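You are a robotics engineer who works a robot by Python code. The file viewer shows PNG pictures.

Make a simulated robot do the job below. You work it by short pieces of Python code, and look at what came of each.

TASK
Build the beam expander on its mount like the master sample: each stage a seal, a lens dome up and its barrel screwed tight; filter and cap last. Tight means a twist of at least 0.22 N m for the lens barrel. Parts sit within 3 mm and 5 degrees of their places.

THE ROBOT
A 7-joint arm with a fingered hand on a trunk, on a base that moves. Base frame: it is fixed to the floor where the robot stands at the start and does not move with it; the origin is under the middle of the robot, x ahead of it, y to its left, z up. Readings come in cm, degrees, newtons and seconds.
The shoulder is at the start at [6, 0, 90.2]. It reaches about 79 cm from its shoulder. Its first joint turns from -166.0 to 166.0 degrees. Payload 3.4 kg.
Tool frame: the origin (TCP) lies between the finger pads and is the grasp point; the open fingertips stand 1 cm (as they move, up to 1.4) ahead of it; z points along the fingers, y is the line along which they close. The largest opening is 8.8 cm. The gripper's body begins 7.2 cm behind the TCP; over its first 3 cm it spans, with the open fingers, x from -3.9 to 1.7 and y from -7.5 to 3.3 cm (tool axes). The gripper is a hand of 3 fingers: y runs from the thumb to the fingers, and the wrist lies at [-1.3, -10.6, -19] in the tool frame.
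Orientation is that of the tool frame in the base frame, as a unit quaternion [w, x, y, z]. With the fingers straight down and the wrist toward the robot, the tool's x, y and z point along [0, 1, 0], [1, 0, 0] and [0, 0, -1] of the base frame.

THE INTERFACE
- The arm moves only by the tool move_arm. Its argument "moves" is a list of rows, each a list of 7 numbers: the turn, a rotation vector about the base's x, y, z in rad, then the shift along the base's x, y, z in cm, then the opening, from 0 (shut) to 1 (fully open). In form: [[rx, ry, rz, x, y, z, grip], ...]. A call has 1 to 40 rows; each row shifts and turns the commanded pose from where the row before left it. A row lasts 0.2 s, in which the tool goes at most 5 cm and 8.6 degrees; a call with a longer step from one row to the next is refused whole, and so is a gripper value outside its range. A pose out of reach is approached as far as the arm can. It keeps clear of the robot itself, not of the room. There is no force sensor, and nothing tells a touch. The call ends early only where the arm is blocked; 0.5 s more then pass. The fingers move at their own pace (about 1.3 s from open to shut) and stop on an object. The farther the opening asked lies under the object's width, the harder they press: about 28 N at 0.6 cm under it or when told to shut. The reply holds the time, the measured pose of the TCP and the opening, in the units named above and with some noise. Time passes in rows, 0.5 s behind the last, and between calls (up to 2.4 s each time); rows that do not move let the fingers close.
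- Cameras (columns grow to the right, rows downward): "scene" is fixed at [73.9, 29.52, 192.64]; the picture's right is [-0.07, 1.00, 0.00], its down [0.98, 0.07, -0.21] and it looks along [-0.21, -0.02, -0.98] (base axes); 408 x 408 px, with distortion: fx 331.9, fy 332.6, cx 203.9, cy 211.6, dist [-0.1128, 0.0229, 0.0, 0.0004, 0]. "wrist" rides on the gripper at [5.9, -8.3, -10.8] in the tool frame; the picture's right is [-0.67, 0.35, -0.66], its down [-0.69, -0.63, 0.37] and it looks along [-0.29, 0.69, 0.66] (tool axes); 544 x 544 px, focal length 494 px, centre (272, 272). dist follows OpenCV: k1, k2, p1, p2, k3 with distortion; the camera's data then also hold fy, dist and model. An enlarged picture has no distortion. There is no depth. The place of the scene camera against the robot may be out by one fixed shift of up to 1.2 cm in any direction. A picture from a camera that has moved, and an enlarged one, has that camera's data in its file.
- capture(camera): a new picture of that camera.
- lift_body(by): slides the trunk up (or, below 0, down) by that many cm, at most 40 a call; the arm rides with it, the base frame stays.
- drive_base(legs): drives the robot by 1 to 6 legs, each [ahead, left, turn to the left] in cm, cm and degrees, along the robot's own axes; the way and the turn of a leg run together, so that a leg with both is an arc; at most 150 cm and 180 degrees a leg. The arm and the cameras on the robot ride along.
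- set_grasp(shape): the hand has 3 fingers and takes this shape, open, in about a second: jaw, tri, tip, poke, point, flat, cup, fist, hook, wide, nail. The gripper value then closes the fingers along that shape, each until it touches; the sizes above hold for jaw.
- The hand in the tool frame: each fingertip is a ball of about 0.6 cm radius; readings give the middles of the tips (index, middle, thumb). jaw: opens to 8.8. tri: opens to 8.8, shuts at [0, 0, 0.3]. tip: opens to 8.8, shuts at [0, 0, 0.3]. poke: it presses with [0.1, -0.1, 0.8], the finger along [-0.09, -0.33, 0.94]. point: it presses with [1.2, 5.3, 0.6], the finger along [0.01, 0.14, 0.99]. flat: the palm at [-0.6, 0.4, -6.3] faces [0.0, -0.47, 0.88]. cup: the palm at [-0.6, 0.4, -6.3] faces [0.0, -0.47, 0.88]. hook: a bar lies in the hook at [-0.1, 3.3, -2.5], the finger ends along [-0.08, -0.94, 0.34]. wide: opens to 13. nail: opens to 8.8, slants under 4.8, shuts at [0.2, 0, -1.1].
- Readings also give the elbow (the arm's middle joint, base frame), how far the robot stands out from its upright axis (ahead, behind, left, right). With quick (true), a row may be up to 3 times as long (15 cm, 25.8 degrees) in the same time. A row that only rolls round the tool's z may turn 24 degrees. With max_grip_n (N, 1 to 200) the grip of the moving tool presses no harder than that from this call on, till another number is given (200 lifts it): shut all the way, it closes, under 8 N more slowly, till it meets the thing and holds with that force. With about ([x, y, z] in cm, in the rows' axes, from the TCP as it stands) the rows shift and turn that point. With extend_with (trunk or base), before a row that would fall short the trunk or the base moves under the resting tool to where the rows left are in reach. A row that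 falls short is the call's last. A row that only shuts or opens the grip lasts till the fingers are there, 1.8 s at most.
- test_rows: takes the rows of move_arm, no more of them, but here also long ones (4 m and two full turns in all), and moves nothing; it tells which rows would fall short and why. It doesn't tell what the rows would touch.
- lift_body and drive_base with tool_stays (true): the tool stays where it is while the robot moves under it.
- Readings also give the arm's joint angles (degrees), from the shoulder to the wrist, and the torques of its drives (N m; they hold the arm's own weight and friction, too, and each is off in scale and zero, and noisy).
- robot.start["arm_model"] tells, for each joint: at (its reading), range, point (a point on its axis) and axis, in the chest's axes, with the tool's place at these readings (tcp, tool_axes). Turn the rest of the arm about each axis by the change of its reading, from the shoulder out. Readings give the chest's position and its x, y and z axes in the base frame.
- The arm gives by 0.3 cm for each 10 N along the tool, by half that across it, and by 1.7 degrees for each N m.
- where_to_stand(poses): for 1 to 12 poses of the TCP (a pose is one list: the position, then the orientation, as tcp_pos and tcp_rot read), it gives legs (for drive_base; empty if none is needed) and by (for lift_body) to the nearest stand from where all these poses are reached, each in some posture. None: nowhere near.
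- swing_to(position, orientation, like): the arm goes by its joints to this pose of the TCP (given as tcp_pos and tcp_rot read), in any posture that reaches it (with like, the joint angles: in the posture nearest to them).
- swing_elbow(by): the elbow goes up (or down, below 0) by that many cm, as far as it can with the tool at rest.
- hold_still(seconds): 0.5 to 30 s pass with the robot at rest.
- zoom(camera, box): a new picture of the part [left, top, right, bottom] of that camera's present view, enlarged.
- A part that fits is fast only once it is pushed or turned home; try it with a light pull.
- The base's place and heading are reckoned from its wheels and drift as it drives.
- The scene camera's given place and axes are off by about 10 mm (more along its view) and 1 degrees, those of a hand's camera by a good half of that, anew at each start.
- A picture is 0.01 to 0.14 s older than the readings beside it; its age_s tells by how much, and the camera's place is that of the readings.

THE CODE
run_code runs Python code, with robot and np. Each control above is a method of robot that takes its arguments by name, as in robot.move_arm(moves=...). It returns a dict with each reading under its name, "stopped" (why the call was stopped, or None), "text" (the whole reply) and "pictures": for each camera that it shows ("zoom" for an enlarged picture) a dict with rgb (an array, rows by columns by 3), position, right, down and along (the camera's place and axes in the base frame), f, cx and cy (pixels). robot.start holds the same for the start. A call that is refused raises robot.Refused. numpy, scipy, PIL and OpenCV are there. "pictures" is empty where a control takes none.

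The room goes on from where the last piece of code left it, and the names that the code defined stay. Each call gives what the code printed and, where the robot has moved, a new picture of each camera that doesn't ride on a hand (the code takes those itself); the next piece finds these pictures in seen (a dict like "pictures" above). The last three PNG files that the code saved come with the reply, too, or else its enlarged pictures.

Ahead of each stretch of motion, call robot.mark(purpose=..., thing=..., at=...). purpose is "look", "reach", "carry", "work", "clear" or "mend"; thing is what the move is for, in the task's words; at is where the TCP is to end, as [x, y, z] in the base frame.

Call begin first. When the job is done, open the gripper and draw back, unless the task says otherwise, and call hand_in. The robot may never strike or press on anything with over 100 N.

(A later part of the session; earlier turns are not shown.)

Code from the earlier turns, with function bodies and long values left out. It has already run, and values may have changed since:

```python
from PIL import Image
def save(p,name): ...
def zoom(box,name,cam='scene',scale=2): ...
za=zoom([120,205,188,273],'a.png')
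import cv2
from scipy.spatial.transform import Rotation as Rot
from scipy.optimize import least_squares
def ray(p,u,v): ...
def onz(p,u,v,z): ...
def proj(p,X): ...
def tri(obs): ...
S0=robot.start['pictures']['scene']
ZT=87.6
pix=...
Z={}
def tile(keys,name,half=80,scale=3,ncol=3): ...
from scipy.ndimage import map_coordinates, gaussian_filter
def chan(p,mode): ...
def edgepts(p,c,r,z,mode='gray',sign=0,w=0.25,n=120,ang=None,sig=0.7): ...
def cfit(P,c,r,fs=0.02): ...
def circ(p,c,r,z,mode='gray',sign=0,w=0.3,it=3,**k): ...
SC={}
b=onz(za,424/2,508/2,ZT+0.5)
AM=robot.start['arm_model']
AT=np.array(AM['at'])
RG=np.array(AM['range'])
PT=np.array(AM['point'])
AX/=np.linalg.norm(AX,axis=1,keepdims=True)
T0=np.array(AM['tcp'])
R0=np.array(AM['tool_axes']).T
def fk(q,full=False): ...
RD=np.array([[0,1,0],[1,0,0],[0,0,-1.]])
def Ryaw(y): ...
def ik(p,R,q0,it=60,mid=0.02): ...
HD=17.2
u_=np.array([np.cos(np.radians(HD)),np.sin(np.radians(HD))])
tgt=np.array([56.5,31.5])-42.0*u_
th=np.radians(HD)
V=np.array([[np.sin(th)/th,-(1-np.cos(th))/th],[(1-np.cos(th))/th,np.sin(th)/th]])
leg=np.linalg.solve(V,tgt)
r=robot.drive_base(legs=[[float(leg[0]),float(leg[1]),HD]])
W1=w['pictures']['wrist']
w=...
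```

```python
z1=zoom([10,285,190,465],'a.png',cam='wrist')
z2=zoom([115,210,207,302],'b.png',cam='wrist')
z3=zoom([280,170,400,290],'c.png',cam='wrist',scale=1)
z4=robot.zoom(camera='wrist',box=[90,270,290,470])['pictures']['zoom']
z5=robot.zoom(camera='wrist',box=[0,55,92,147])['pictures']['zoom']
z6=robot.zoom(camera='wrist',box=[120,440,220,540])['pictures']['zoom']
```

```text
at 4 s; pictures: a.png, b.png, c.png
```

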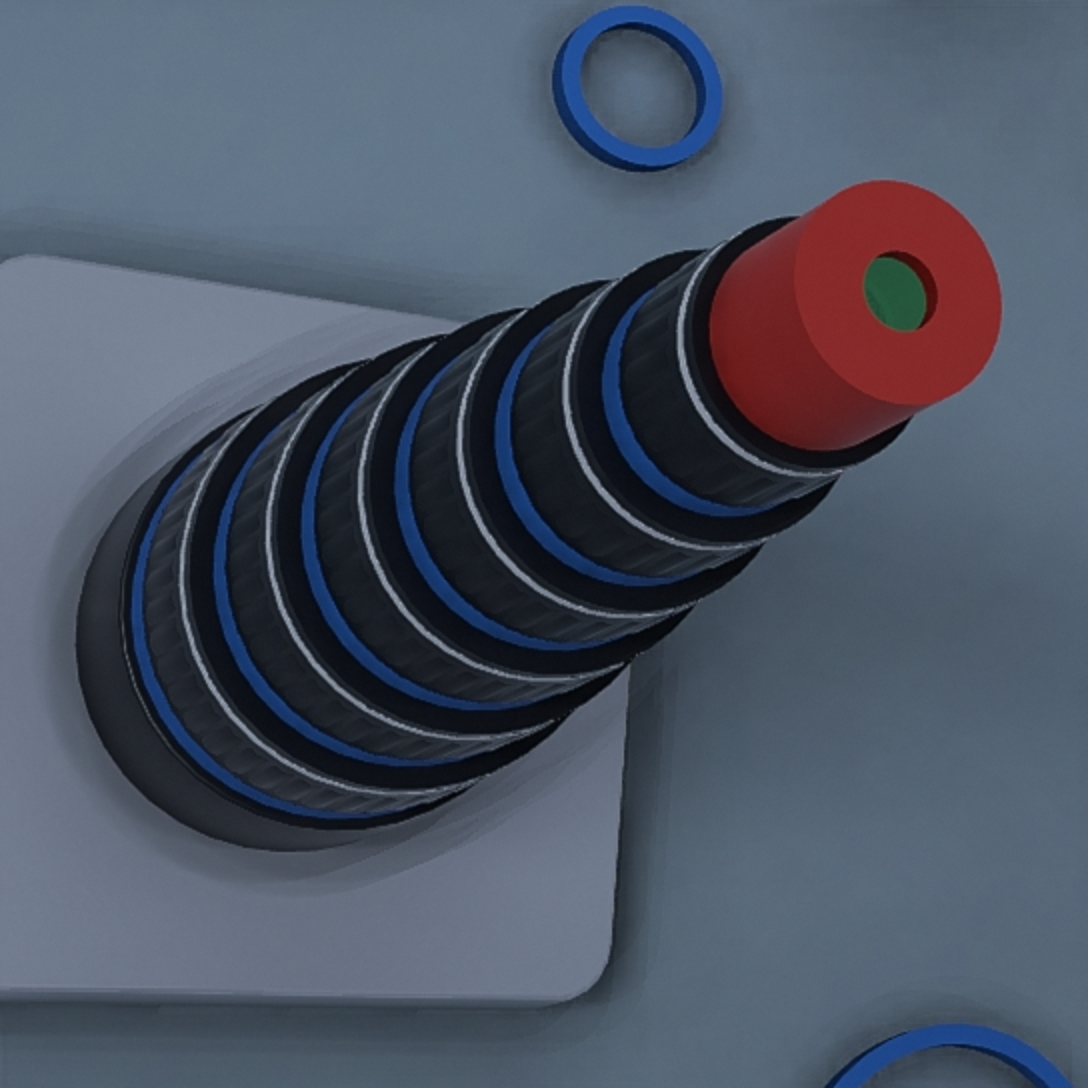

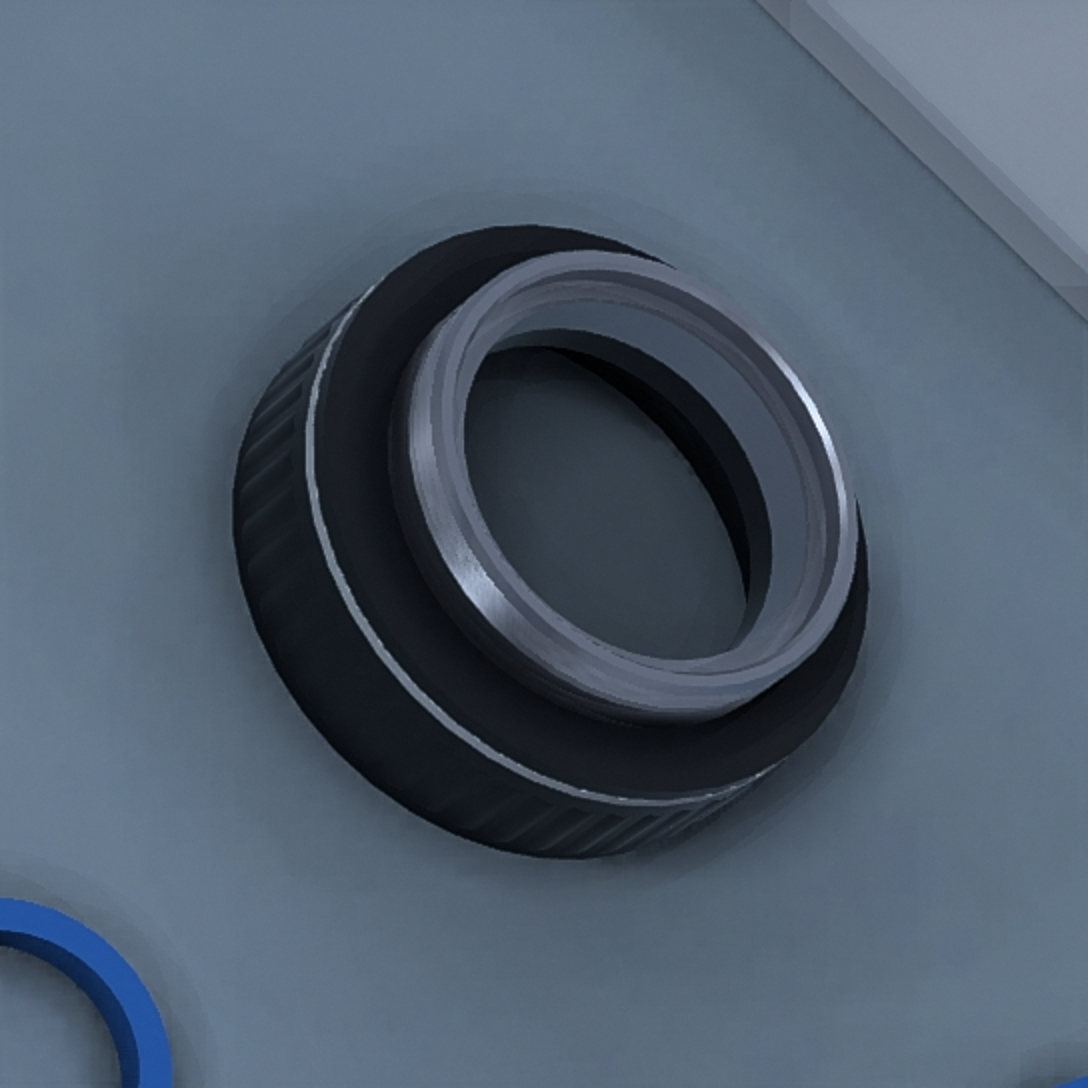

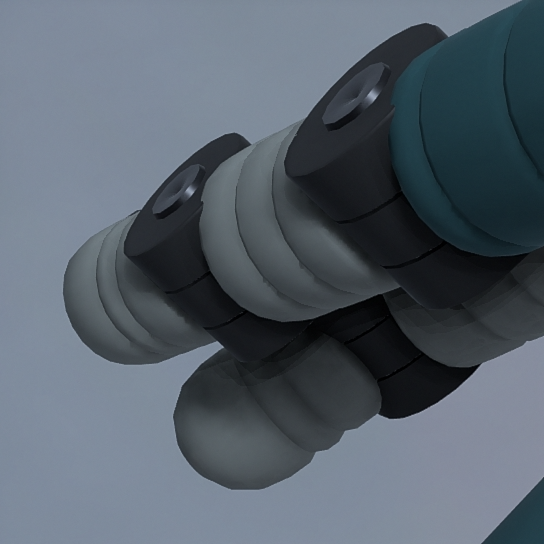

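```python
def corr(p,c6):
    # camera corrected by a rotation (rad, camera axes) and shift (cm, camera axes)
    Rm=np.array([p['right'],p['down'],p['along']],float).T
    U,_,Vt=np.linalg.svd(Rm);Rm=U@Vt
    q=dict(p);q['position']=np.array(p['position'])+Rm@np.asarray(c6[3:6])
    Rm=Rm@Rot.from_rotvec(c6[:3]).as_matrix()
    q['right'],q['down'],q['along']=Rm.T
    return q
_gc={}
def gimg(p,mode,sig):
    key=(id(p['rgb']),mode,sig)
    if key not in _gc:
        if len(_gc)>200:_gc.clear()
        _gc[key]=(gaussian_filter(chan(p,mode),sig),p['rgb'])
    return _gc[key][0]
def find(p,c,r,z,side='all',mode='gray',sign=0,w=6,n=90,sig=1.0,span=75,thr=1.0,angs=None):
    # edge points near the projected circle; w in px; sign along the outward normal
    a0=np.arctan2(p['position'][1]-c[1],p['position'][0]-c[0])
    if angs is not None: th=a0+np.radians(angs)
    elif side=='all': th=np.linspace(0,2*np.pi,n,endpoint=False)
    elif side=='near': th=a0+np.radians(np.linspace(-span,span,n))
    else: th=a0+np.pi+np.radians(np.linspace(-span,span,n))
    n=len(th)
    P=lambda t,rr:proj(p,np.stack([c[0]+rr*np.cos(t),c[1]+rr*np.sin(t),np.full(n,z)],-1))
    u=P(th,r);t=P(th+0.01,r)-P(th-0.01,r);o=P(th,r+0.01)-u
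    nn=np.stack([t[:,1],-t[:,0]],1);nn/=np.linalg.norm(nn,axis=1,keepdims=True)
    nn*=np.sign((nn*o).sum(1))[:,None];sc=(nn*o).sum(1)/0.01
    s=np.arange(-w,w+0.01,0.25)
    uv=u[:,None]+s[None,:,None]*nn[:,None]
    g=gimg(p,mode,sig);H,Wd=g.shape
    I=map_coordinates(g,[uv[...,1]-0.5,uv[...,0]-0.5],order=3,mode='nearest',prefilter=False)
    d=np.gradient(I,axis=1)*4;d=np.abs(d) if sign==0 else d*sign
    j=d.argmax(1);U=uv[np.arange(n),j];dm=d[np.arange(n),j]
    ok=(j>0)&(j<len(s)-1)&(U[:,0]>3)&(U[:,0]<Wd-3)&(U[:,1]>3)&(U[:,1]<H-3)&(dm>thr)
    return U[ok],sc[ok]
def cres(p,U,sc,c,r,z):
    X=onz(p,U[:,0],U[:,1],z)
    return (np.hypot(X[:,0]-c[0],X[:,1]-c[1])-r)*sc
def draw(p,circs,name,scale=2,pts=None):
    im=cv2.resize(np.asarray(p['rgb']).astype(np.uint8),None,fx=scale,fy=scale,interpolation=cv2.INTER_CUBIC)
    im=(255*(im/255.)**0.7).astype(np.uint8)
    th=np.linspace(0,2*np.pi,120,endpoint=False)
    cols=[(255,0,0),(0,255,0),(255,255,0),(255,0,255),(0,255,255),(255,128,0)]
    for i,(c,r,z) in enumerate(circs):
        u=proj(p,np.stack([c[0]+r*np.cos(th),c[1]+r*np.sin(th),np.full(120,z)],-1))*scale
        for a in u:
            if np.all(np.abs(a)<1e4): cv2.circle(im,(int(a[0]),int(a[1])),1,cols[i%6],-1)
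    if pts is not None:
        for a in pts*scale: cv2.circle(im,(int(a[0]),int(a[1])),2,(255,255,255),-1)
    if name: Image.fromarray(im).save(name)
    return im
RS={f'seal{i+1}':2.85-0.29*i for i in range(6)}
def sealfeat(R,h=0.3,t=0.31):
    return [(R,h,'far','blue',-1),(R,0,'near','blue',-1),(R-t,h,'near','blue',1),(R-t,0,'far','blue',1)]
draw(z4,[(SC[k][:2],RS[k],ZT+0.3) for k in RS],'a.png')
draw(z2,[(SC['barA'][:2],2.83,ZT),(SC['barA'][:2],2.83,ZT+2),(SC['barA'][:2],2.2,ZT+2.8)],'b.png')
```

```text
at 4 s; pictures: a.png, b.png
```

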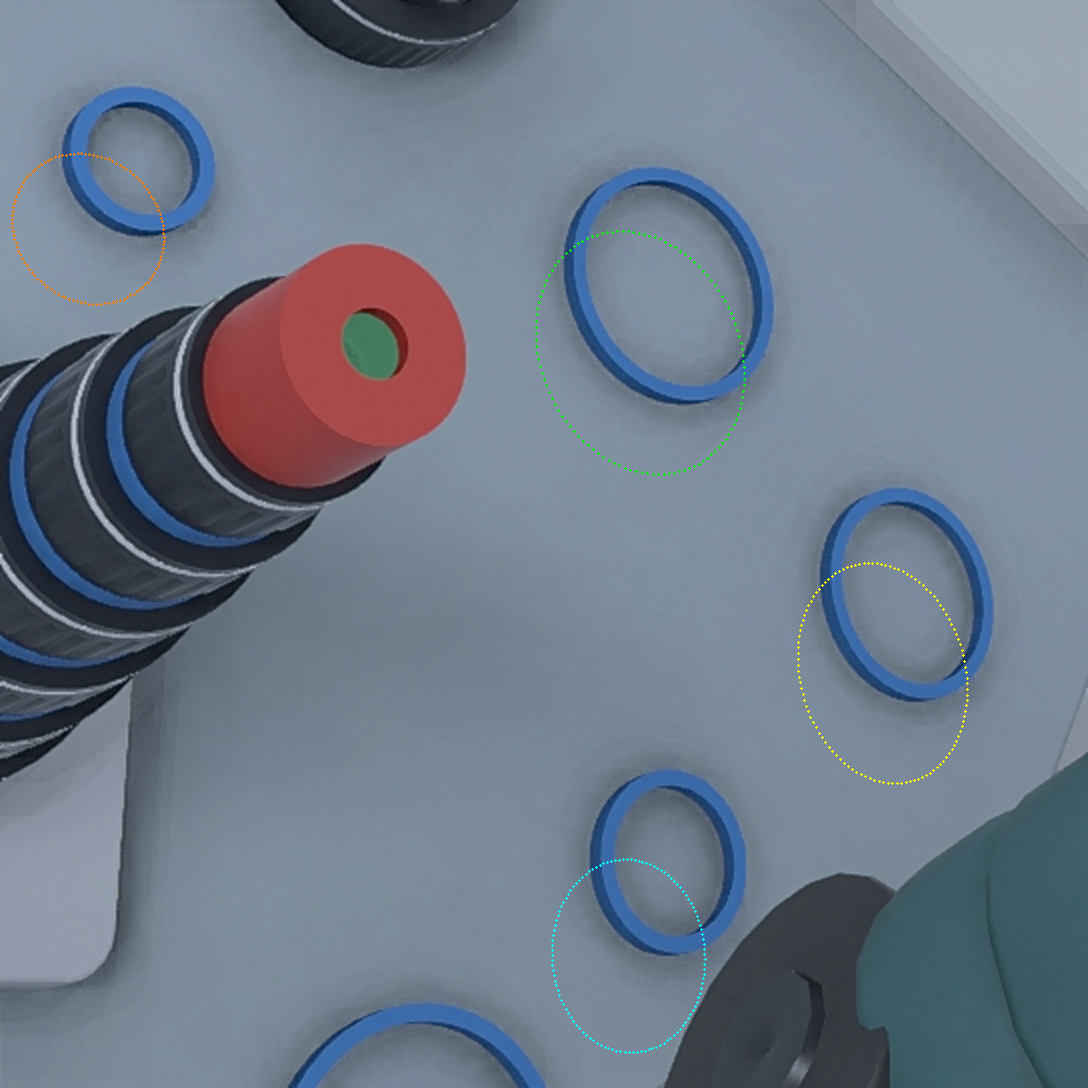

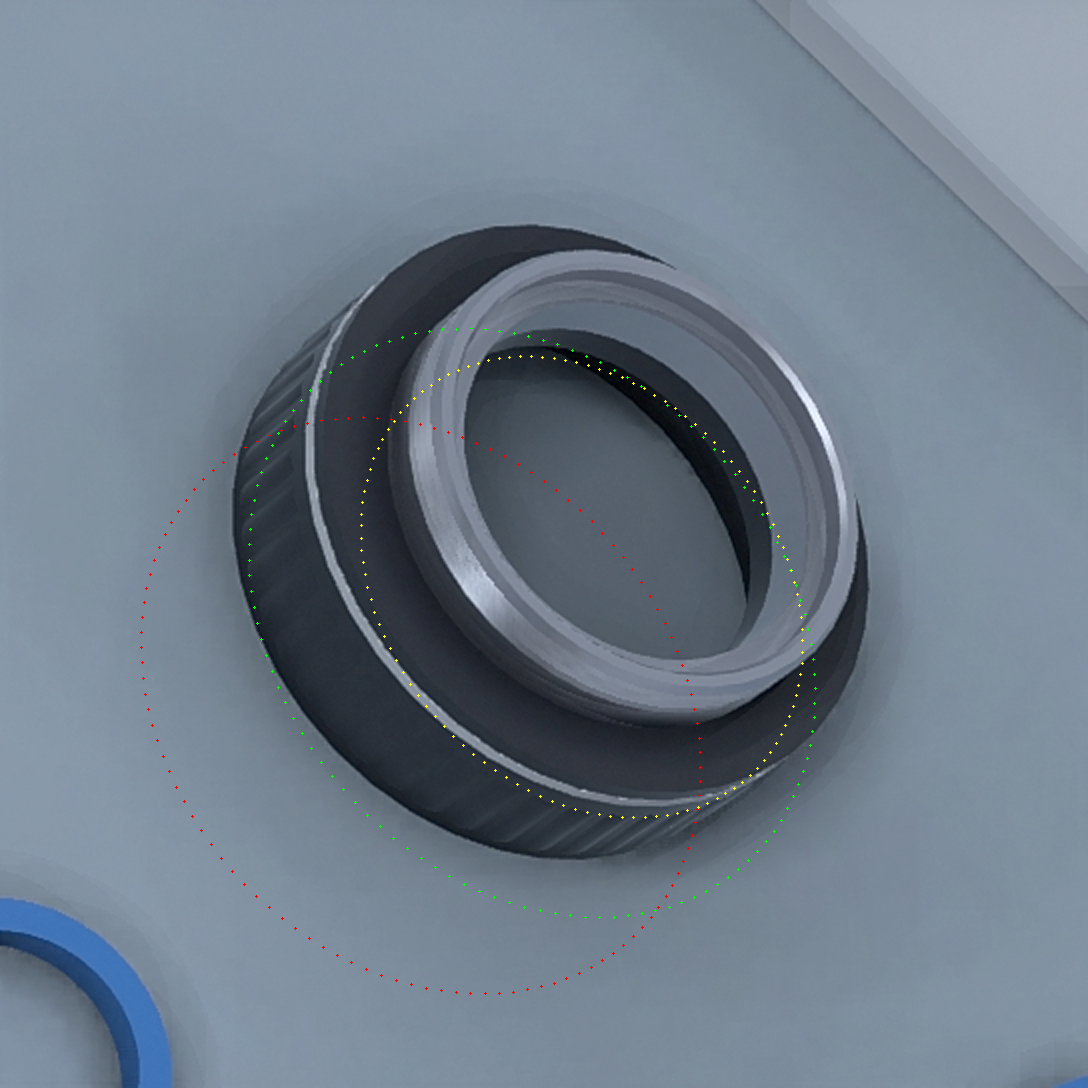

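```python
PAR={'cw':np.zeros(6),'cs':np.zeros(6),'zt':np.array([ZT]),'sealh':np.array([0.3]),'sealR':np.array([2.85]),'sealT':np.array([0.31]),'bias':np.zeros(2)}
PRI={'cw':(np.zeros(6),np.r_[[np.radians(0.5)]*3,[0.4]*3]),'cs':(np.zeros(6),np.r_[[np.radians(1.0)]*3,[1.3]*3]),'bias':(np.zeros(2),np.array([0.3,0.3]))}
for k in RS: PAR[k]=SC[k][:2].copy()
OBS=[]   # dict(view,p,geo,U,sc)
def cam(view,p,P=None):
    P=P or PAR
    if view=='scene': return corr(p,P['cs'])
    return corr(p,P['cw']+P['v_'+view])
def addview(view):
    PAR['v_'+view]=np.zeros(6);PRI['v_'+view]=(np.zeros(6),np.r_[[np.radians(0.1)]*3,[0.05]*3])
def sealgeo(k,j):
    i=int(k[-1])-1
    def g(P):
        R=P['sealR'][0]-0.29*i;z=P['zt'][0]+(P['railh'][0] if k=='seal4' else 0)
        r,h=[(R,1),(R,0),(R-P['sealT'][0],1),(R-P['sealT'][0],0)][j]
        return P[k],r,z+h*P['sealh'][0]
    return g
PAR['railh']=np.array([0.8]);PRI['railh']=(np.array([0.8]),np.array([0.5]))
def addobs(view,p,tag,geo,side,mode,sign,w=5,mask=None,**k):
    global OBS
    q=cam(view,p);c,r,z=geo(PAR)
    U,sc=find(q,c,r,z,side,mode,sign,w,**k)
    if mask is not None and len(U): m=mask(U);U,sc=U[m],sc[m]
    OBS=[o for o in OBS if not(o['view']==view and o['tag']==tag)]
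    if len(U)>5: OBS.append(dict(view=view,p=p,tag=tag,geo=geo,U=U,sc=sc,sign=sign))
    return len(U)
def addseal(view,p,k,w=5,**kw):
    return [addobs(view,p,(k,j),sealgeo(k,j),s,'blue',sg,w,n=30,thr=4,**kw) for j,(s,sg) in enumerate([('far',-1),('near',-1),('near',1),('far',1)])]
PTS=[]
def solve(keys=None,verbose=True,sigpx=1.0):
    keys=keys or list(PAR.keys())
    n=np.cumsum([0]+[len(PAR[k]) for k in keys]);x0=np.concatenate([PAR[k] for k in keys])
    def un(x):
        P=dict(PAR)
        for i,k in enumerate(keys):P[k]=x[n[i]:n[i+1]]
        return P
    def parts(P):
        out=[];cc={}
        for o in OBS:
            kk=id(o['p'])
            if kk not in cc: cc[kk]=cam(o['view'],o['p'],P)
            c,r,z=o['geo'](P)
            out.append(cres(cc[kk],o['U'],o['sc'],c,r,z))
        return out
    def f(x):
        P=un(x)
        out=[np.sign(e)*np.sqrt(np.log1p((e/0.7)**2))*0.7/sigpx*np.sqrt(min(1,20/len(e))) for e in parts(P)]
        for view,p,g,uv,s in PTS: out.append((proj(cam(view,p,P),g(P))-uv)/s)
        for k in keys:
            if k in PRI: out.append((P[k]-PRI[k][0])/PRI[k][1])
        out.append((x-x0)*1e-2)
        return np.concatenate(out)
    s=least_squares(f,x0,x_scale='jac',max_nfev=40)
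    PAR.update(un(s.x));C=np.linalg.inv(s.jac.T@s.jac);sd=np.sqrt(np.diag(C))
    if verbose:
        for i,k in enumerate(keys): print(k,PAR[k].round(4),'+-',sd[n[i]:n[i+1]])
        e=parts(PAR)
        if e: print('med res',np.median(np.abs(np.concatenate(e))),[(o['view'],o['tag'],round(float(np.median(x)),1)) for o,x in zip(OBS,e) if np.median(np.abs(x))>0.6])
addview('w1')
PAR['scap']=np.array([64.3,13.2,104.6])
for k,uv in dict(seal6=(141,159),seal2=(672,283),seal3=(910,592),seal5=(671,861)).items():
    PTS.append(('w1',z4,(lambda P,k=k:np.r_[P[k],P['zt'][0]+0.3]),np.array(uv)/2,1.5))
    PTS.append(('scene',Z[k],(lambda P,k=k:np.r_[P[k],P['zt'][0]+0.3]),proj(Z[k],np.r_[SC[k][:2],ZT+0.3]),0.5))
PTS.append(('w1',z1,lambda P:P['scap'],np.array([899.5,291])/2,1.))
PTS.append(('scene',za,lambda P:P['scap'],np.array([314,431])/2,0.7))
for k in ('seal1','seal4'): PTS.append(('scene',Z[k],(lambda P,k=k:np.r_[P[k],P['zt'][0]+0.3+(0.8 if k=='seal4' else 0)]),proj(Z[k],np.r_[SC[k][:2],ZT+0.3+(0.8 if k=='seal4' else 0)]),0.5))
solve(verbose=False)
PTS=[x for x in PTS if x[1] is z1 or x[1] is za]
for it in range(2):
    for k in RS: addseal('scene',Z[k],k,w=3)
    for k in ('seal2','seal3','seal5','seal6'): addseal('w1',z4,k,w=4)
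    addseal('w1',z6,'seal1',w=8)
    solve(verbose=it==1)
```

```text
cw [ 0.003  0.006  0.004 -0.008  0.134 -0.082] +- [0.006 0.004 0.005 0.384 0.383 0.384]
cs [-0.006 -0.007 -0.008  0.978  1.328 -0.289] +- [0.005 0.003 0.008 0.48  0.619 0.467]
zt [87.79] +- [0.415]
sealh [0.045] +- [0.02]
sealR [2.85] +- [0.007]
sealT [0.307] +- [0.006]
bias [ 0. -0.] +- [0.3 0.3]
seal1 [69.561  0.78 ] +- [0.415 0.43 ]
seal2 [85.091 10.156] +- [0.41  0.485]
seal3 [85.822  1.709] +- [0.424 0.489]
seal4 [72.499 35.44 ] +- [0.424 0.449]
seal5 [77.173  1.453] +- [0.418 0.454]
seal6 [76.204 18.027] +- [0.4   0.451]
railh [0.838] +- [0.303]
v_w1 [ 0.     0.     0.    -0.     0.002 -0.001] +- [0.002 0.002 0.002 0.05  0.05  0.05 ]
scap [ 66.358  13.852 104.937] +- [0.394 0.411 0.42 ]
med res 0.10823792098418394 [('w1', ('seal1', 1), -0.1), ('w1', ('seal1', 3), -7.6)]
at 4 s; pictures: none, as the robot has not moved
```

```python
_chan=chan
def chan(p,mode):
    a=np.asarray(p['rgb']).astype(float)
    if mode=='nblue': return 200*(a[...,2]-a[...,0])/(a[...,2]+a[...,0]+10)
    if mode=='log': return 60*np.log(a.mean(2)+10)
    return _chan(p,mode)
def addseal(view,p,k,w=5,**kw):
    F=[(0,'all' if view=='scene' else 'far','blue',-1),(2,'all' if view=='scene' else 'near','blue',1)]
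    if view!='scene': F+=[(1,'near','nblue',-1),(3,'far','nblue',1)]
    return [addobs(view,p,(k,j),sealgeo(k,j),s,m,sg,w,n=30,thr=4,**kw) for j,s,m,sg in F]
OBS=[];PAR['sealh'][:]=0.3
m6=lambda U:U[:,0]<200
for it in range(2):
    for k in RS: addseal('scene',Z[k],k,w=3)
    for k in ('seal2','seal3','seal5','seal6'): addseal('w1',z4,k,w=4)
    addseal('w1',z6,'seal1',w=8,mask=m6)
    solve(verbose=it==1)
q=cam('w1',z2);qs=cam('scene',Z['barA'])
X,e=tri([(q,633/2,478/2),(qs,*proj(Z['barA'],[81.586,19.032,ZT+3]))]);print(X,e,X[2]-PAR['zt'])
c=X[:2];zt=PAR['zt'][0]
draw(q,[(c,2.83,zt),(c,2.83,zt+1.8),(c,2.2,zt+1.8),(c,2.1,X[2]),(c,1.73,X[2]-0.3)],'b.png')
```

```text
cw [ 0.003  0.004  0.004 -0.013  0.138 -0.092] +- [0.006 0.004 0.005 0.385 0.384 0.385]
cs [-0.004 -0.007 -0.008  0.973  1.457 -0.304] +- [0.006 0.004 0.008 0.487 0.695 0.503]
zt [87.445] +- [0.448]
sealh [0.312] +- [0.014]
sealR [2.857] +- [0.009]
sealT [0.315] +- [0.006]
bias [ 0. -0.] +- [0.3 0.3]
seal1 [69.491  0.795] +- [0.419 0.437]
seal2 [85.021 10.175] +- [0.421 0.489]
seal3 [85.752  1.73 ] +- [0.435 0.496]
seal4 [72.434 35.473] +- [0.429 0.458]
seal5 [77.107  1.469] +- [0.424 0.461]
seal6 [76.143 18.05 ] +- [0.407 0.455]
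railh [0.73] +- [0.358]
v_w1 [ 0.     0.     0.    -0.     0.002 -0.001] +- [0.002 0.002 0.002 0.05  0.05  0.05 ]
scap [ 66.318  13.866 104.887] +- [0.397 0.412 0.44 ]
med res 0.11615672085433522 []
[83.626 19.599 89.661] [np.float64(0.022816562919017645), np.float64(0.022816562919007258)] [2.216]
at 4 s; pictures: b.png
```

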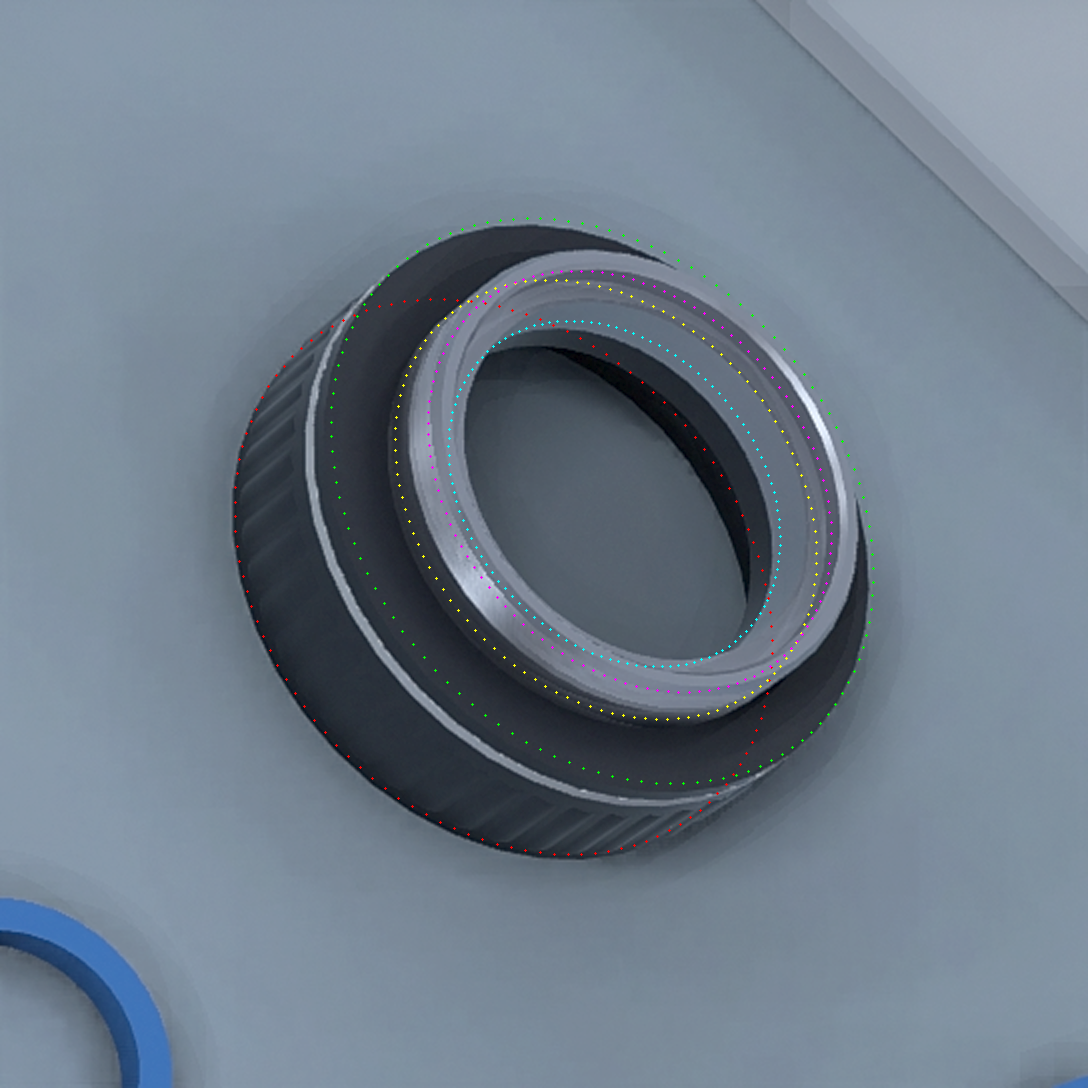

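```python
from scipy.interpolate import PchipInterpolator
CMD={'p':np.array([58.24,12.44,120.35]),'yaw':16.84,'g':1.0}
LOG=[];LAST={}
def qR(q): return Rot.from_quat([q[1],q[2],q[3],q[0]]).as_matrix()
def yawof(r):
    R=qR(r['tcp_rot']);y=np.degrees(np.arctan2(R[1,1],R[0,1]))
    return y+360*np.round((CMD['yaw']-y)/360),np.degrees(R[:2,2])
def plan(wps,vmax=4.0,wmax=8.0,ease=True,nmin=1,start=None):
    # wps: (x,y,z,yaw,grip); a smooth path through them
    s0=start if start is not None else np.r_[CMD['p'],CMD['yaw'],CMD['g']]
    A=np.array([s0]+[list(w) for w in wps],float)
    d=np.diff(A,axis=0)
    L=np.maximum(np.maximum(np.linalg.norm(d[:,:3],axis=1)/vmax,np.abs(d[:,3])/wmax),1e-3)
    t=np.r_[0,np.cumsum(L)]
    f=PchipInterpolator(t,A) if len(A)>2 else (lambda s:A[0]+np.outer(s/t[-1],d[0]))
    s=np.linspace(0,t[-1],600);B=f(s);e=np.diff(B,axis=0)
    c=np.r_[0,np.cumsum(np.maximum(np.maximum(np.linalg.norm(e[:,:3],axis=1)/vmax,np.abs(e[:,3])/wmax),1e-7))]
    if ease and c[-1]>2.0:
        n=int(np.ceil(c[-1]+1.0));n=max(n,nmin);wts=np.ones(n);wts[0]=0.55;wts[-1]=0.45
    else:
        n=max(int(np.ceil(c[-1]-1e-6)),nmin);wts=np.ones(n)
    cs=np.r_[0,np.cumsum(wts)]/wts.sum()*c[-1]
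    Q=f(np.interp(cs,c,s));Q[0]=A[0];Q[-1]=A[-1]
    return Q
def torows(Q):
    D=np.diff(Q,axis=0)
    return [[0.,0.,float(np.radians(d[3])),float(d[0]),float(d[1]),float(d[2]),float(np.clip(q[4],0,1))] for d,q in zip(D,Q[1:])]
def report(r):
    y,tl=yawof(r)
    print('t',r['time'],'stop',r['stopped'],'tcp',r['tcp_pos'],'err',(np.array(r['tcp_pos'])-CMD['p']).round(2),'yaw %.1f (%.1f)'%(y,CMD['yaw']),'tilt',tl.round(2),'w',r['gripper_width'],'tips',r['fingertips'])
    print('   q',r['joint angles'],'tau',r['joint torques'],'chest',r['chest position'])
def run(Q,quiet=False,**kw):
    rows=torows(Q)
    for i in range(0,len(rows),40):
        r=robot.move_arm(moves=rows[i:i+40],**kw)
        q=Q[min(i+40,len(rows))]
        CMD['p']=q[:3].copy();CMD['yaw']=q[3];CMD['g']=q[4]
        LAST.clear();LAST.update(r);LOG.append((dict(CMD),{k:v for k,v in r.items() if k!='pictures'}))
        if r['stopped']: print('STOPPED',r['text']);break
    if not quiet: report(r)
    return r
def cat(*Qs): return np.vstack([Qs[0]]+[q[1:] for q in Qs[1:]])
BODY=[([5.9,-8.3,-10.8],2.5),([4,-8.5,-13],2.0),([-0.6,-0.5,-7],3.0),([-0.8,-3.5,-10],3.5),([-1,-6.5,-13.5],4.8),([-1.3,-10.6,-19],6.0),([0,-4.5,-5],1.5),([0,3.5,-4],2.0)]
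def clear(Q,obst=None):
    ob=obst or [(PAR['scap'][:2],87.4,105,3.1,1.4)]
    best=(99,None)
    for i,q in enumerate(Q):
        R=Ryaw(q[3]);wd=q[4]*4.4+0.6
        for b,rb in BODY+[([0,wd,0.5],1.3),([0,-wd,0.5],0.8)]:
            X=q[:3]+R@np.array(b)
            for c,z0,z1,r0,r1 in ob:
                zz=np.linspace(z0,z1,20);rr=np.linspace(r0,r1,20)
                dd=np.hypot(np.maximum(np.hypot(*(X[:2]-c))-rr,0),X[2]-zz).min()-rb
                if dd<best[0]:best=(round(float(dd),1),i,b)
    return best
s1=PAR['seal1']
Q=plan([(s1[0]-2.5,s1[1]+1.5,108,17,0.88),(s1[0],s1[1],95.5,17,0.8)])
print(len(Q),clear(Q));print(robot.test_rows(moves=torows(Q))['text'])
robot.mark(purpose='reach',thing='largest seal',at=[float(s1[0]),float(s1[1]),88.7])
r=run(Q);print(r['pictures'].keys())
W2=robot.capture(camera='wrist')['pictures']['wrist']
def tipsdraw(p,r,name,view=None,scale=2):
    q=corr(p,PAR['cw']);R=qR(r['tcp_rot'])
    im=draw(q,[],None,scale)
    for t in r['fingertips']:
        X=np.array(r['tcp_pos'])+R@np.array(t);u=proj(q,X)*scale;rad=0.6*q['f']/((X-q['position'])@q['along'])*scale
        cv2.circle(im,(int(u[0]),int(u[1])),int(rad),(255,0,0),1)
    Image.fromarray(im).save(name)
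tipsdraw(W2,r,'a.png')
```

```text
10 (8.0, 9, [5.9, -8.3, -10.8])
every row is in reach
fingertips at the last pose, as now bent (base frame): [[74.1, 2.7, 95.4], [74.6, 1.4, 95.3], [64.7, -0.7, 95.5]]
t 6.7 stop None tcp [69.35, 0.57, 95.45] err [-0.14 -0.22 -0.05] yaw 16.8 (17.0) tilt [0.07 0.09] w 7.05 tips [[0.4, 3.88, 0.42], [-0.89, 3.96, 0.3], [0.05, -3.92, 0.29]]
   q [41.6, 28.8, -11.5, 88.6, 47.6, 47.8, -78.9] tau [0.39, -10.39, -0.66, -4.54, 0.21, 0.07, 0.03] chest [16.65, 19.2, 104.08]
dict_keys([])
at 7 s; pictures: scene, a.png
```

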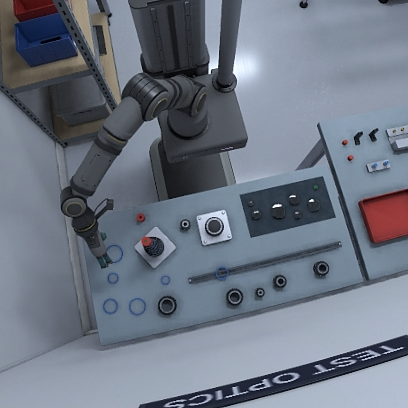

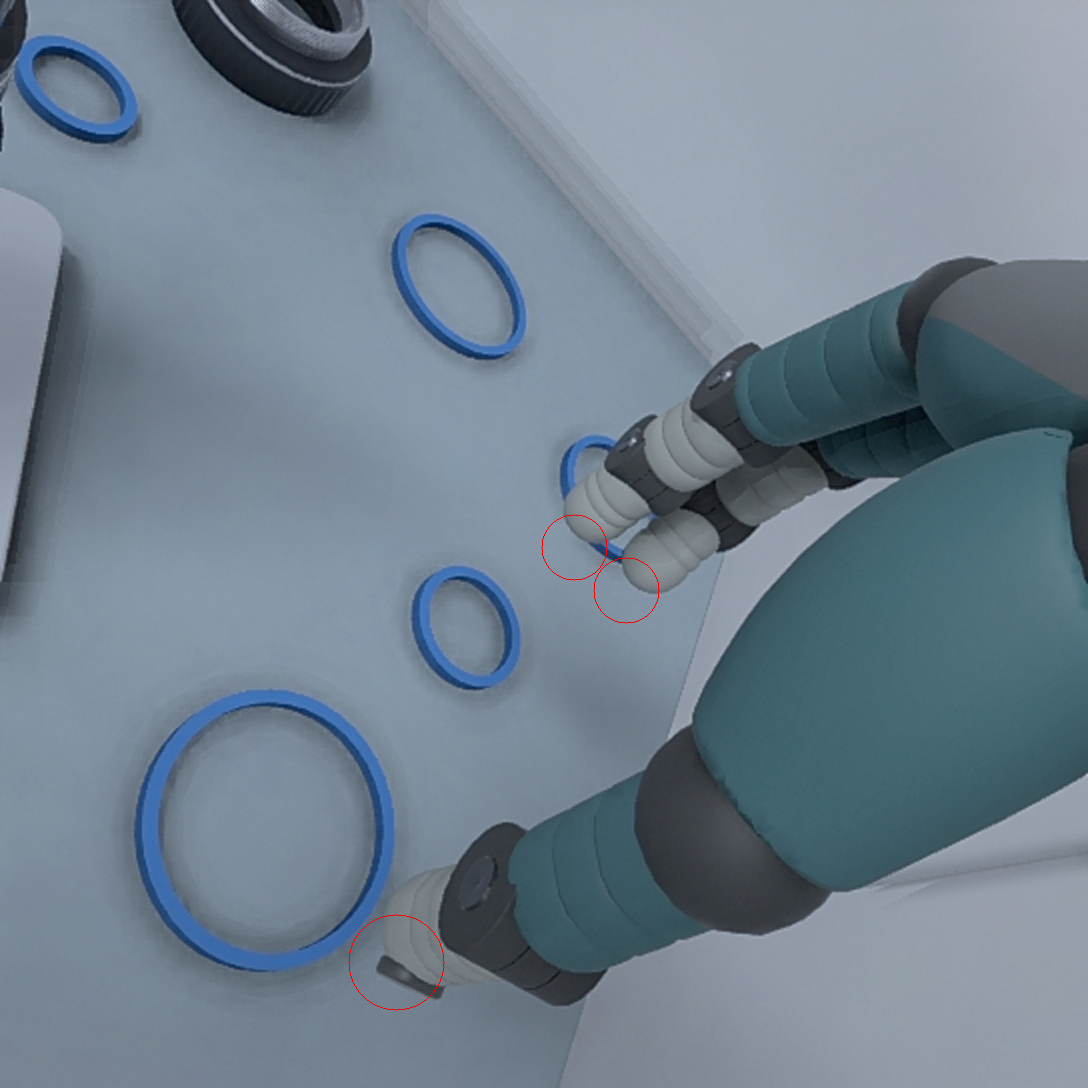

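```python
def wz(box): return robot.zoom(camera='wrist',box=[int(b) for b in box])['pictures']['zoom']
def show(p,name,scale=2,g=0.7):
    im=cv2.resize(np.asarray(p['rgb']).astype(np.uint8),None,fx=scale,fy=scale,interpolation=cv2.INTER_CUBIC)
    Image.fromarray((255*(im/255.)**g).astype(np.uint8)).save(name)
r2=dict(LAST)
t2a=wz([265,215,357,307]);t2b=wz([170,415,262,507])
show(t2a,'a.png');show(t2b,'b.png')
def wzoom_at(view,X,rad,p0=None,minbox=92):
    p0=p0 or robot.capture(camera='wrist')['pictures']['wrist']
    q=cam(view,p0);u=proj(q,X);d=(np.array(X)-q['position'])@q['along']
    h=max(minbox/2,rad*q['f']/d*1.15+6);h=min(h,272)
    u=np.clip(u,h,544-h)
    return wz([round(u[0]-h),round(u[1]-h),round(u[0]-h)+round(2*h),round(u[1]-h)+round(2*h)])
addview('w2')
V2={k:wzoom_at('w2',np.r_[PAR[k],87.6],RS[k]+0.6,W2) for k in ('seal1','seal2','seal5','seal6')}
V2['barA']=wz([80,0,190,110])
draw(cam('w2',W2),[(PAR[k],RS[k],PAR['zt'][0]+0.3) for k in RS],'c.png')
```

```text
at 7 s; pictures: a.png, b.png, c.png
```

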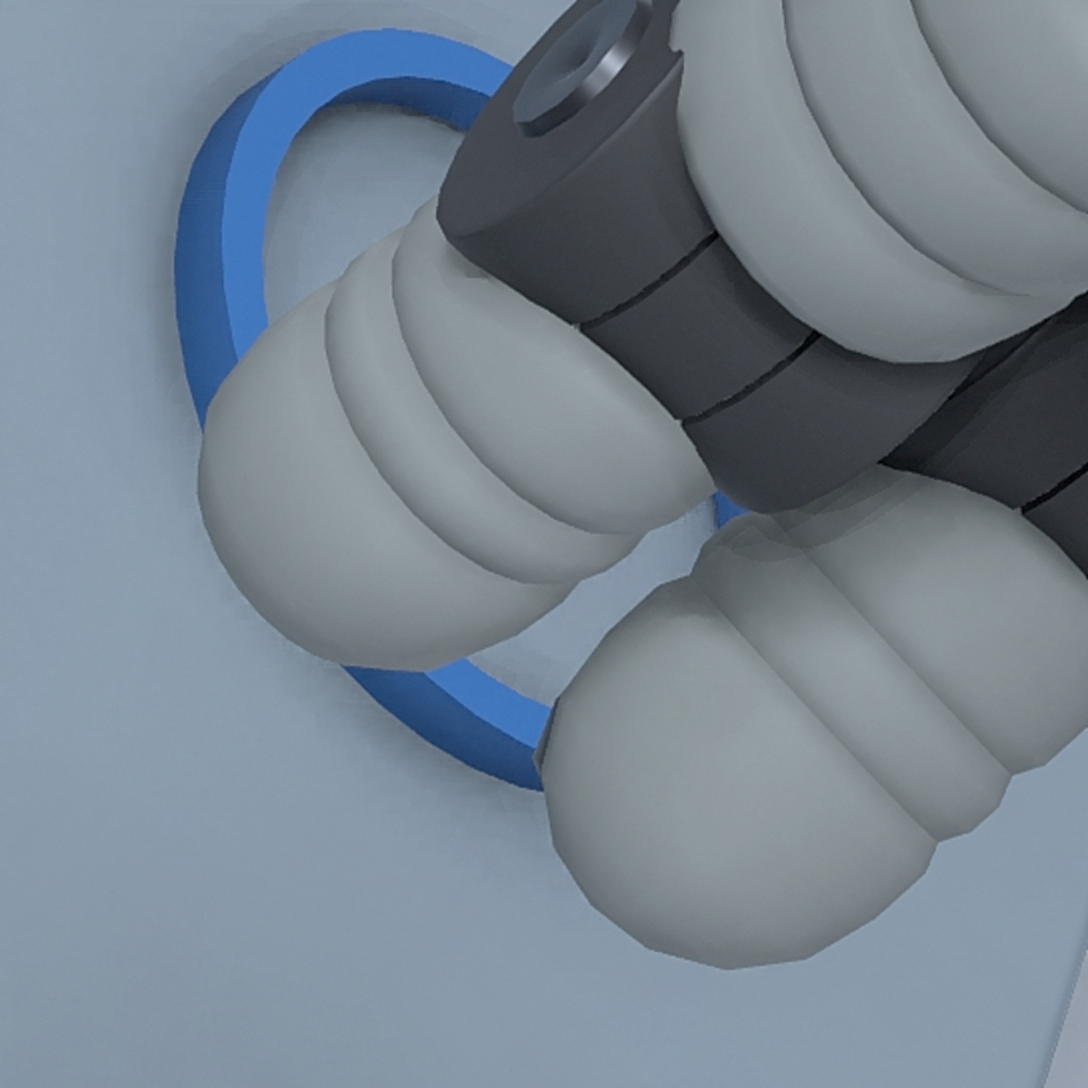

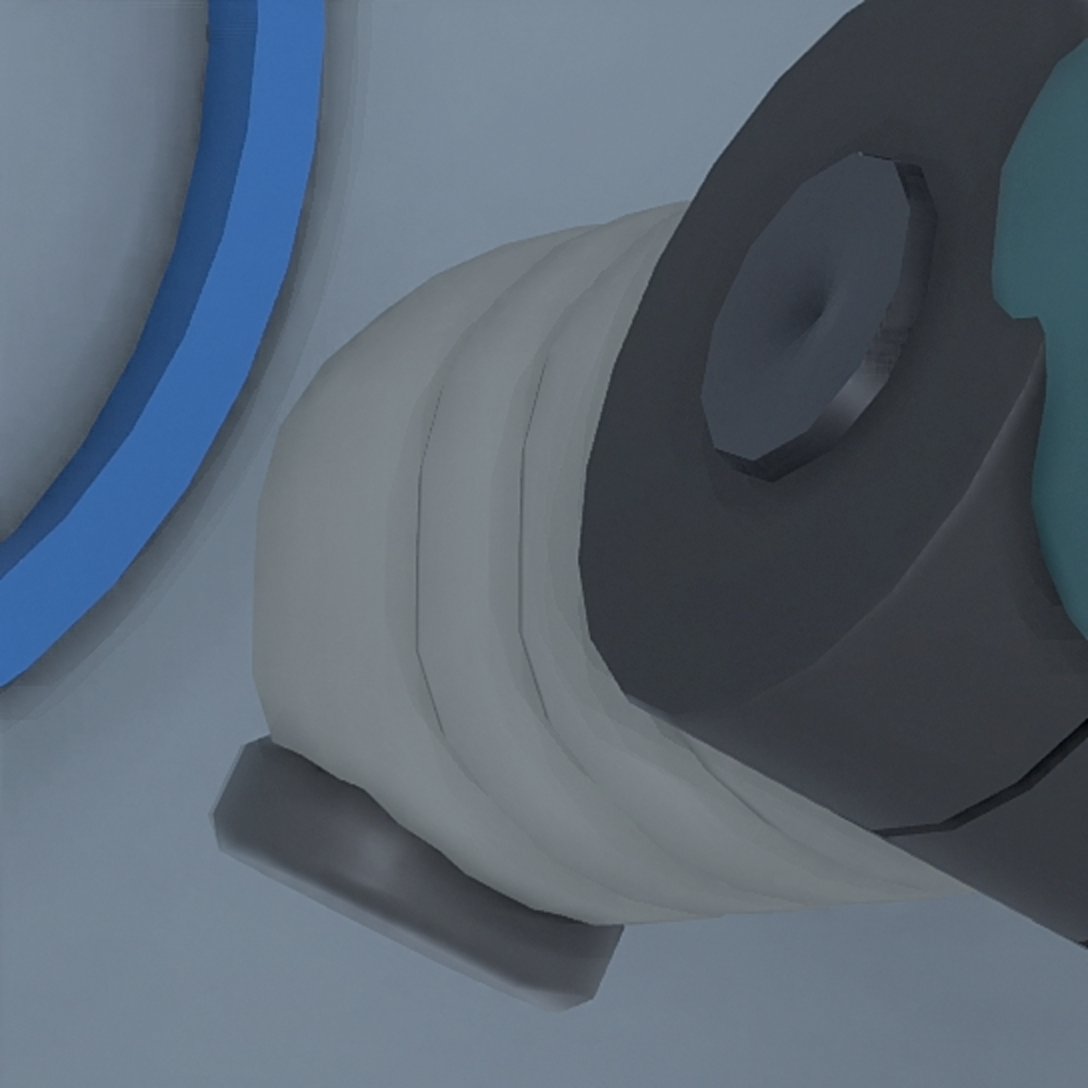

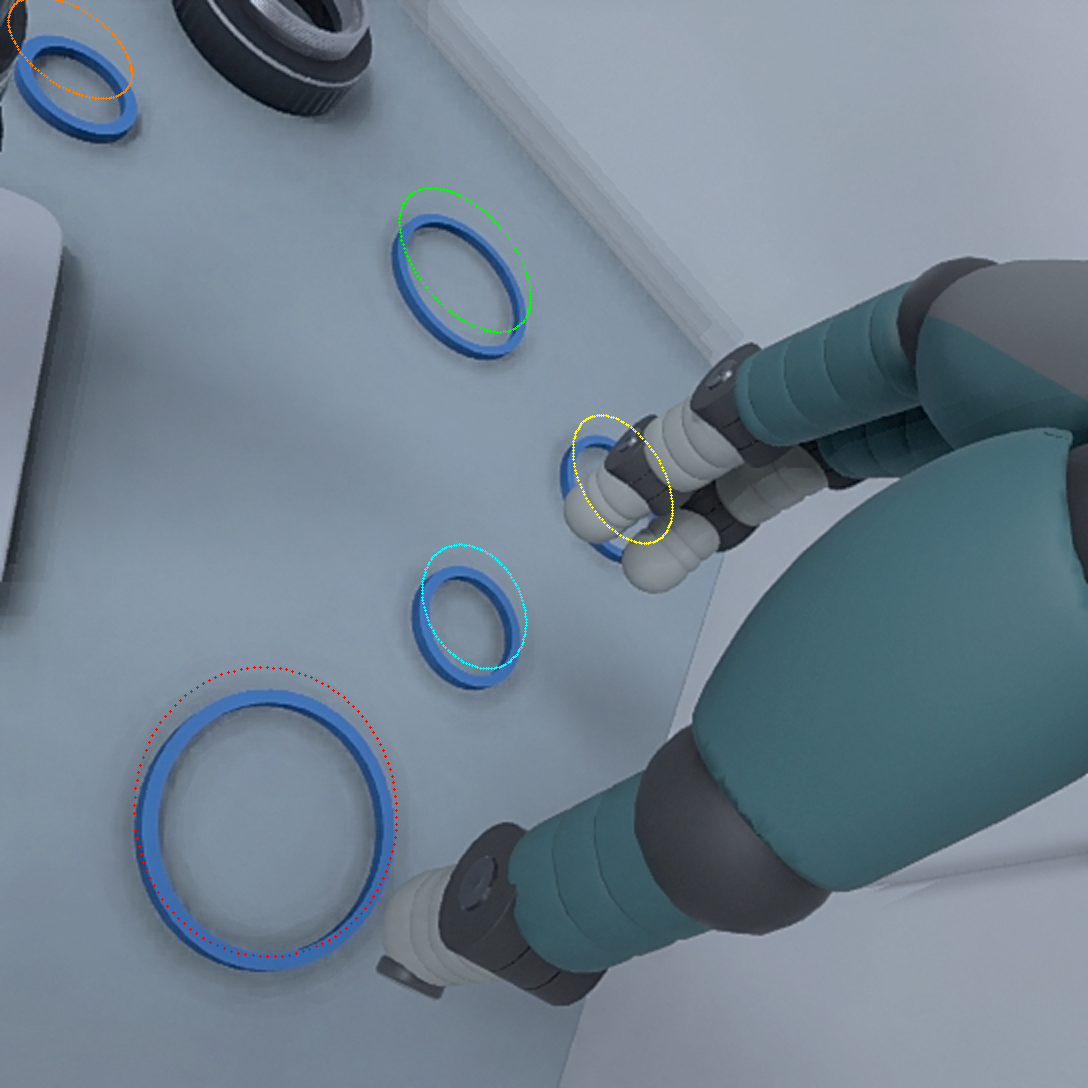

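```python
def tipX(r,i): return np.array(r['tcp_pos'])+qR(r['tcp_rot'])@np.array(r['fingertips'][i])
PTS+=[('w2',t2a,lambda P:tipX(r2,0),np.array([395,475])/2,12),('w2',t2a,lambda P:tipX(r2,1),np.array([742,770])/2,12),('w2',t2b,lambda P:tipX(r2,2),np.array([535,610])/2,20)]
n0=len(PTS)
for k,uv in dict(seal6=(78,85),seal2=(461,284),seal5=(469,626),seal1=(269,826)).items():
    PTS.append(('w2',W2,(lambda P,k=k:np.r_[P[k],P['zt'][0]+0.3]),np.array(uv)/2,0.5))
solve(verbose=False);PTS=PTS[:n0]
for it in range(2):
    for k in ('seal1','seal2','seal5','seal6'): addseal('w2',V2[k],k,w=8 if it==0 else 4)
    solve(verbose=it==1)
for view,p,g,uv,s in PTS: print(view,proj(cam(view,p),g(PAR))-uv)
```

```text
cw [ 0.003  0.002  0.004 -0.415  0.822  0.464] +- [0.003 0.002 0.003 0.067 0.09  0.188]
cs [-0.002 -0.008 -0.008  0.721  1.99   0.01 ] +- [0.004 0.003 0.004 0.251 0.508 0.245]
zt [85.626] +- [0.135]
sealh [0.352] +- [0.006]
sealR [2.882] +- [0.004]
sealT [0.312] +- [0.004]
bias [0. 0.] +- [0.3 0.3]
seal1 [69.669  0.071] +- [0.139 0.054]
seal2 [85.394  9.592] +- [0.149 0.082]
seal3 [86.14   1.033] +- [0.145 0.085]
seal4 [72.647 35.222] +- [0.204 0.079]
seal5 [77.382  0.765] +- [0.141 0.06 ]
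seal6 [76.413 17.578] +- [0.156 0.062]
railh [0.658] +- [0.35]
v_w1 [-0.002 -0.001 -0.001  0.     0.082  0.173] +- [0.001 0.001 0.001 0.042 0.047 0.044]
scap [ 66.495  13.351 103.411] +- [0.161 0.062 0.169]
v_w2 [ 0.003  0.001  0.001 -0.007 -0.069 -0.166] +- [0.001 0.001 0.001 0.042 0.046 0.043]
med res 0.2652131103976476 [('w2', ('seal1', 3), 1.2), ('w2', ('seal2', 1), 1.1), ('w2', ('seal5', 0), -1.0), ('w2', ('seal5', 1), 0.6), ('w2', ('seal6', 2), -1.0), ('w2', ('seal6', 1), 0.5)]
w1 [-0.004 -0.003]
scene [-0.005  0.   ]
w2 [ 8.561 13.448]
w2 [-6.33  -1.577]
w2 [ -8.449 -15.406]
at 7 s; pictures: none, as the robot has not moved
```

```python
import copy
PTS_all=list(PTS)
PTS=PTS_all[:2]
solve()
for it in range(2):
    for k in ('seal1','seal2','seal5','seal6'): addseal('w2',V2[k],k,w=5)
    for k in ('seal2','seal3','seal5','seal6'): addseal('w1',z4,k,w=3)
    addseal('w1',z6,'seal1',w=5,mask=m6)
    solve(verbose=it==1)
for view,p,g,uv,s in PTS_all: print(view,proj(cam(view,p),g(PAR))-uv)
print(W2['position'],V2['seal1']['position'],r2['tcp_pos'], qR(r2['tcp_rot']).T@(W2['position']-np.array(r2['tcp_pos'])))
for k in V2: print(k,V2[k]['f'],V2[k]['cx'],V2[k]['cy'],V2[k]['right'],V2[k]['along'])
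k='seal1';draw(cam('w2',V2[k]),[sealgeo(k,j)(PAR) for j in range(4)],'a.png')
k='seal5';draw(cam('w2',V2[k]),[sealgeo(k,j)(PAR) for j in range(4)],'b.png')
```

```text
cw [ 0.004  0.001  0.002 -0.043  0.172 -0.096] +- [0.003 0.002 0.004 0.383 0.383 0.384]
cs [-0.002 -0.009 -0.01   1.186  1.799 -0.764] +- [0.004 0.003 0.005 0.456 0.588 0.43 ]
zt [86.498] +- [0.389]
sealh [0.352] +- [0.006]
sealR [2.881] +- [0.004]
sealT [0.312] +- [0.004]
bias [-0. -0.] +- [0.3 0.3]
seal1 [69.721  0.495] +- [0.39  0.389]
seal2 [85.41  10.055] +- [0.39  0.405]
seal3 [86.179  1.502] +- [0.392 0.407]
seal4 [72.599 35.633] +- [0.409 0.394]
seal5 [77.427  1.21 ] +- [0.39  0.396]
seal6 [76.411 18.011] +- [0.391 0.395]
railh [0.648] +- [0.35]
v_w1 [-0.003 -0.001 -0.001  0.001  0.089  0.167] +- [0.001 0.001 0.001 0.042 0.047 0.044]
scap [ 66.51   13.769 104.284] +- [0.387 0.387 0.402]
v_w2 [ 0.003  0.001  0.001 -0.002 -0.086 -0.169] +- [0.001 0.001 0.001 0.042 0.047 0.044]
med res 0.2667287235720579 [('w2', ('seal1', 3), 1.1), ('w2', ('seal2', 1), 1.1), ('w2', ('seal5', 0), -1.0), ('w2', ('seal5', 1), 0.6), ('w2', ('seal6', 2), -1.0), ('w2', ('seal6', 1), 0.6)]
cw [ 0.004  0.001  0.003 -0.045  0.173 -0.096] +- [0.003 0.002 0.004 0.383 0.383 0.384]
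cs [-0.002 -0.009 -0.01   1.18   1.803 -0.778] +- [0.004 0.003 0.005 0.457 0.589 0.43 ]
zt [86.494] +- [0.389]
sealh [0.352] +- [0.006]
sealR [2.881] +- [0.004]
sealT [0.312] +- [0.004]
bias [0. 0.] +- [0.3 0.3]
seal1 [69.721  0.497] +- [0.39  0.389]
seal2 [85.412 10.057] +- [0.39  0.405]
seal3 [86.181  1.503] +- [0.392 0.407]
seal4 [72.601 35.639] +- [0.409 0.394]
seal5 [77.428  1.212] +- [0.39  0.396]
seal6 [76.413 18.014] +- [0.391 0.395]
railh [0.655] +- [0.35]
v_w1 [-0.003 -0.001 -0.001  0.002  0.088  0.166] +- [0.001 0.001 0.001 0.042 0.047 0.044]
scap [ 66.51   13.77  104.282] +- [0.387 0.387 0.402]
v_w2 [ 0.003  0.001  0.001 -0.002 -0.086 -0.167] +- [0.001 0.001 0.001 0.043 0.047 0.044]
med res 0.2532751505761817 [('w2', ('seal1', 3), 1.1), ('w2', ('seal2', 1), 1.0), ('w2', ('seal5', 0), -1.0), ('w2', ('seal5', 1), 0.6), ('w2', ('seal6', 2), -1.0), ('w2', ('seal6', 1), 0.6)]
w1 [0.004 0.004]
scene [ 0.005 -0.   ]
w2 [-54.792 131.735]
w2 [-73.479 110.819]
w2 [-80.539  97.287]
[ 59.6    3.8  106.28] [ 59.6    3.8  106.28] [69.35, 0.57, 95.45] [  5.928  -8.379 -10.836]
seal1 1292.5 625.1 -70.6 [ 0.527 -0.541  0.656] [ 0.748 -0.072 -0.66 ]
seal2 2100.3 437.8 871.2 [ 0.527 -0.541  0.656] [ 0.748 -0.072 -0.66 ]
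seal5 2379.1 442.9 120.4 [ 0.527 -0.541  0.656] [ 0.748 -0.072 -0.66 ]
seal6 2489.2 1370.1 1370.1 [ 0.527 -0.541  0.656] [ 0.748 -0.072 -0.66 ]
barA 2444.0 949.5 1345.2 [ 0.527 -0.541  0.656] [ 0.748 -0.072 -0.66 ]
at 7 s; pictures: a.png, b.png
```

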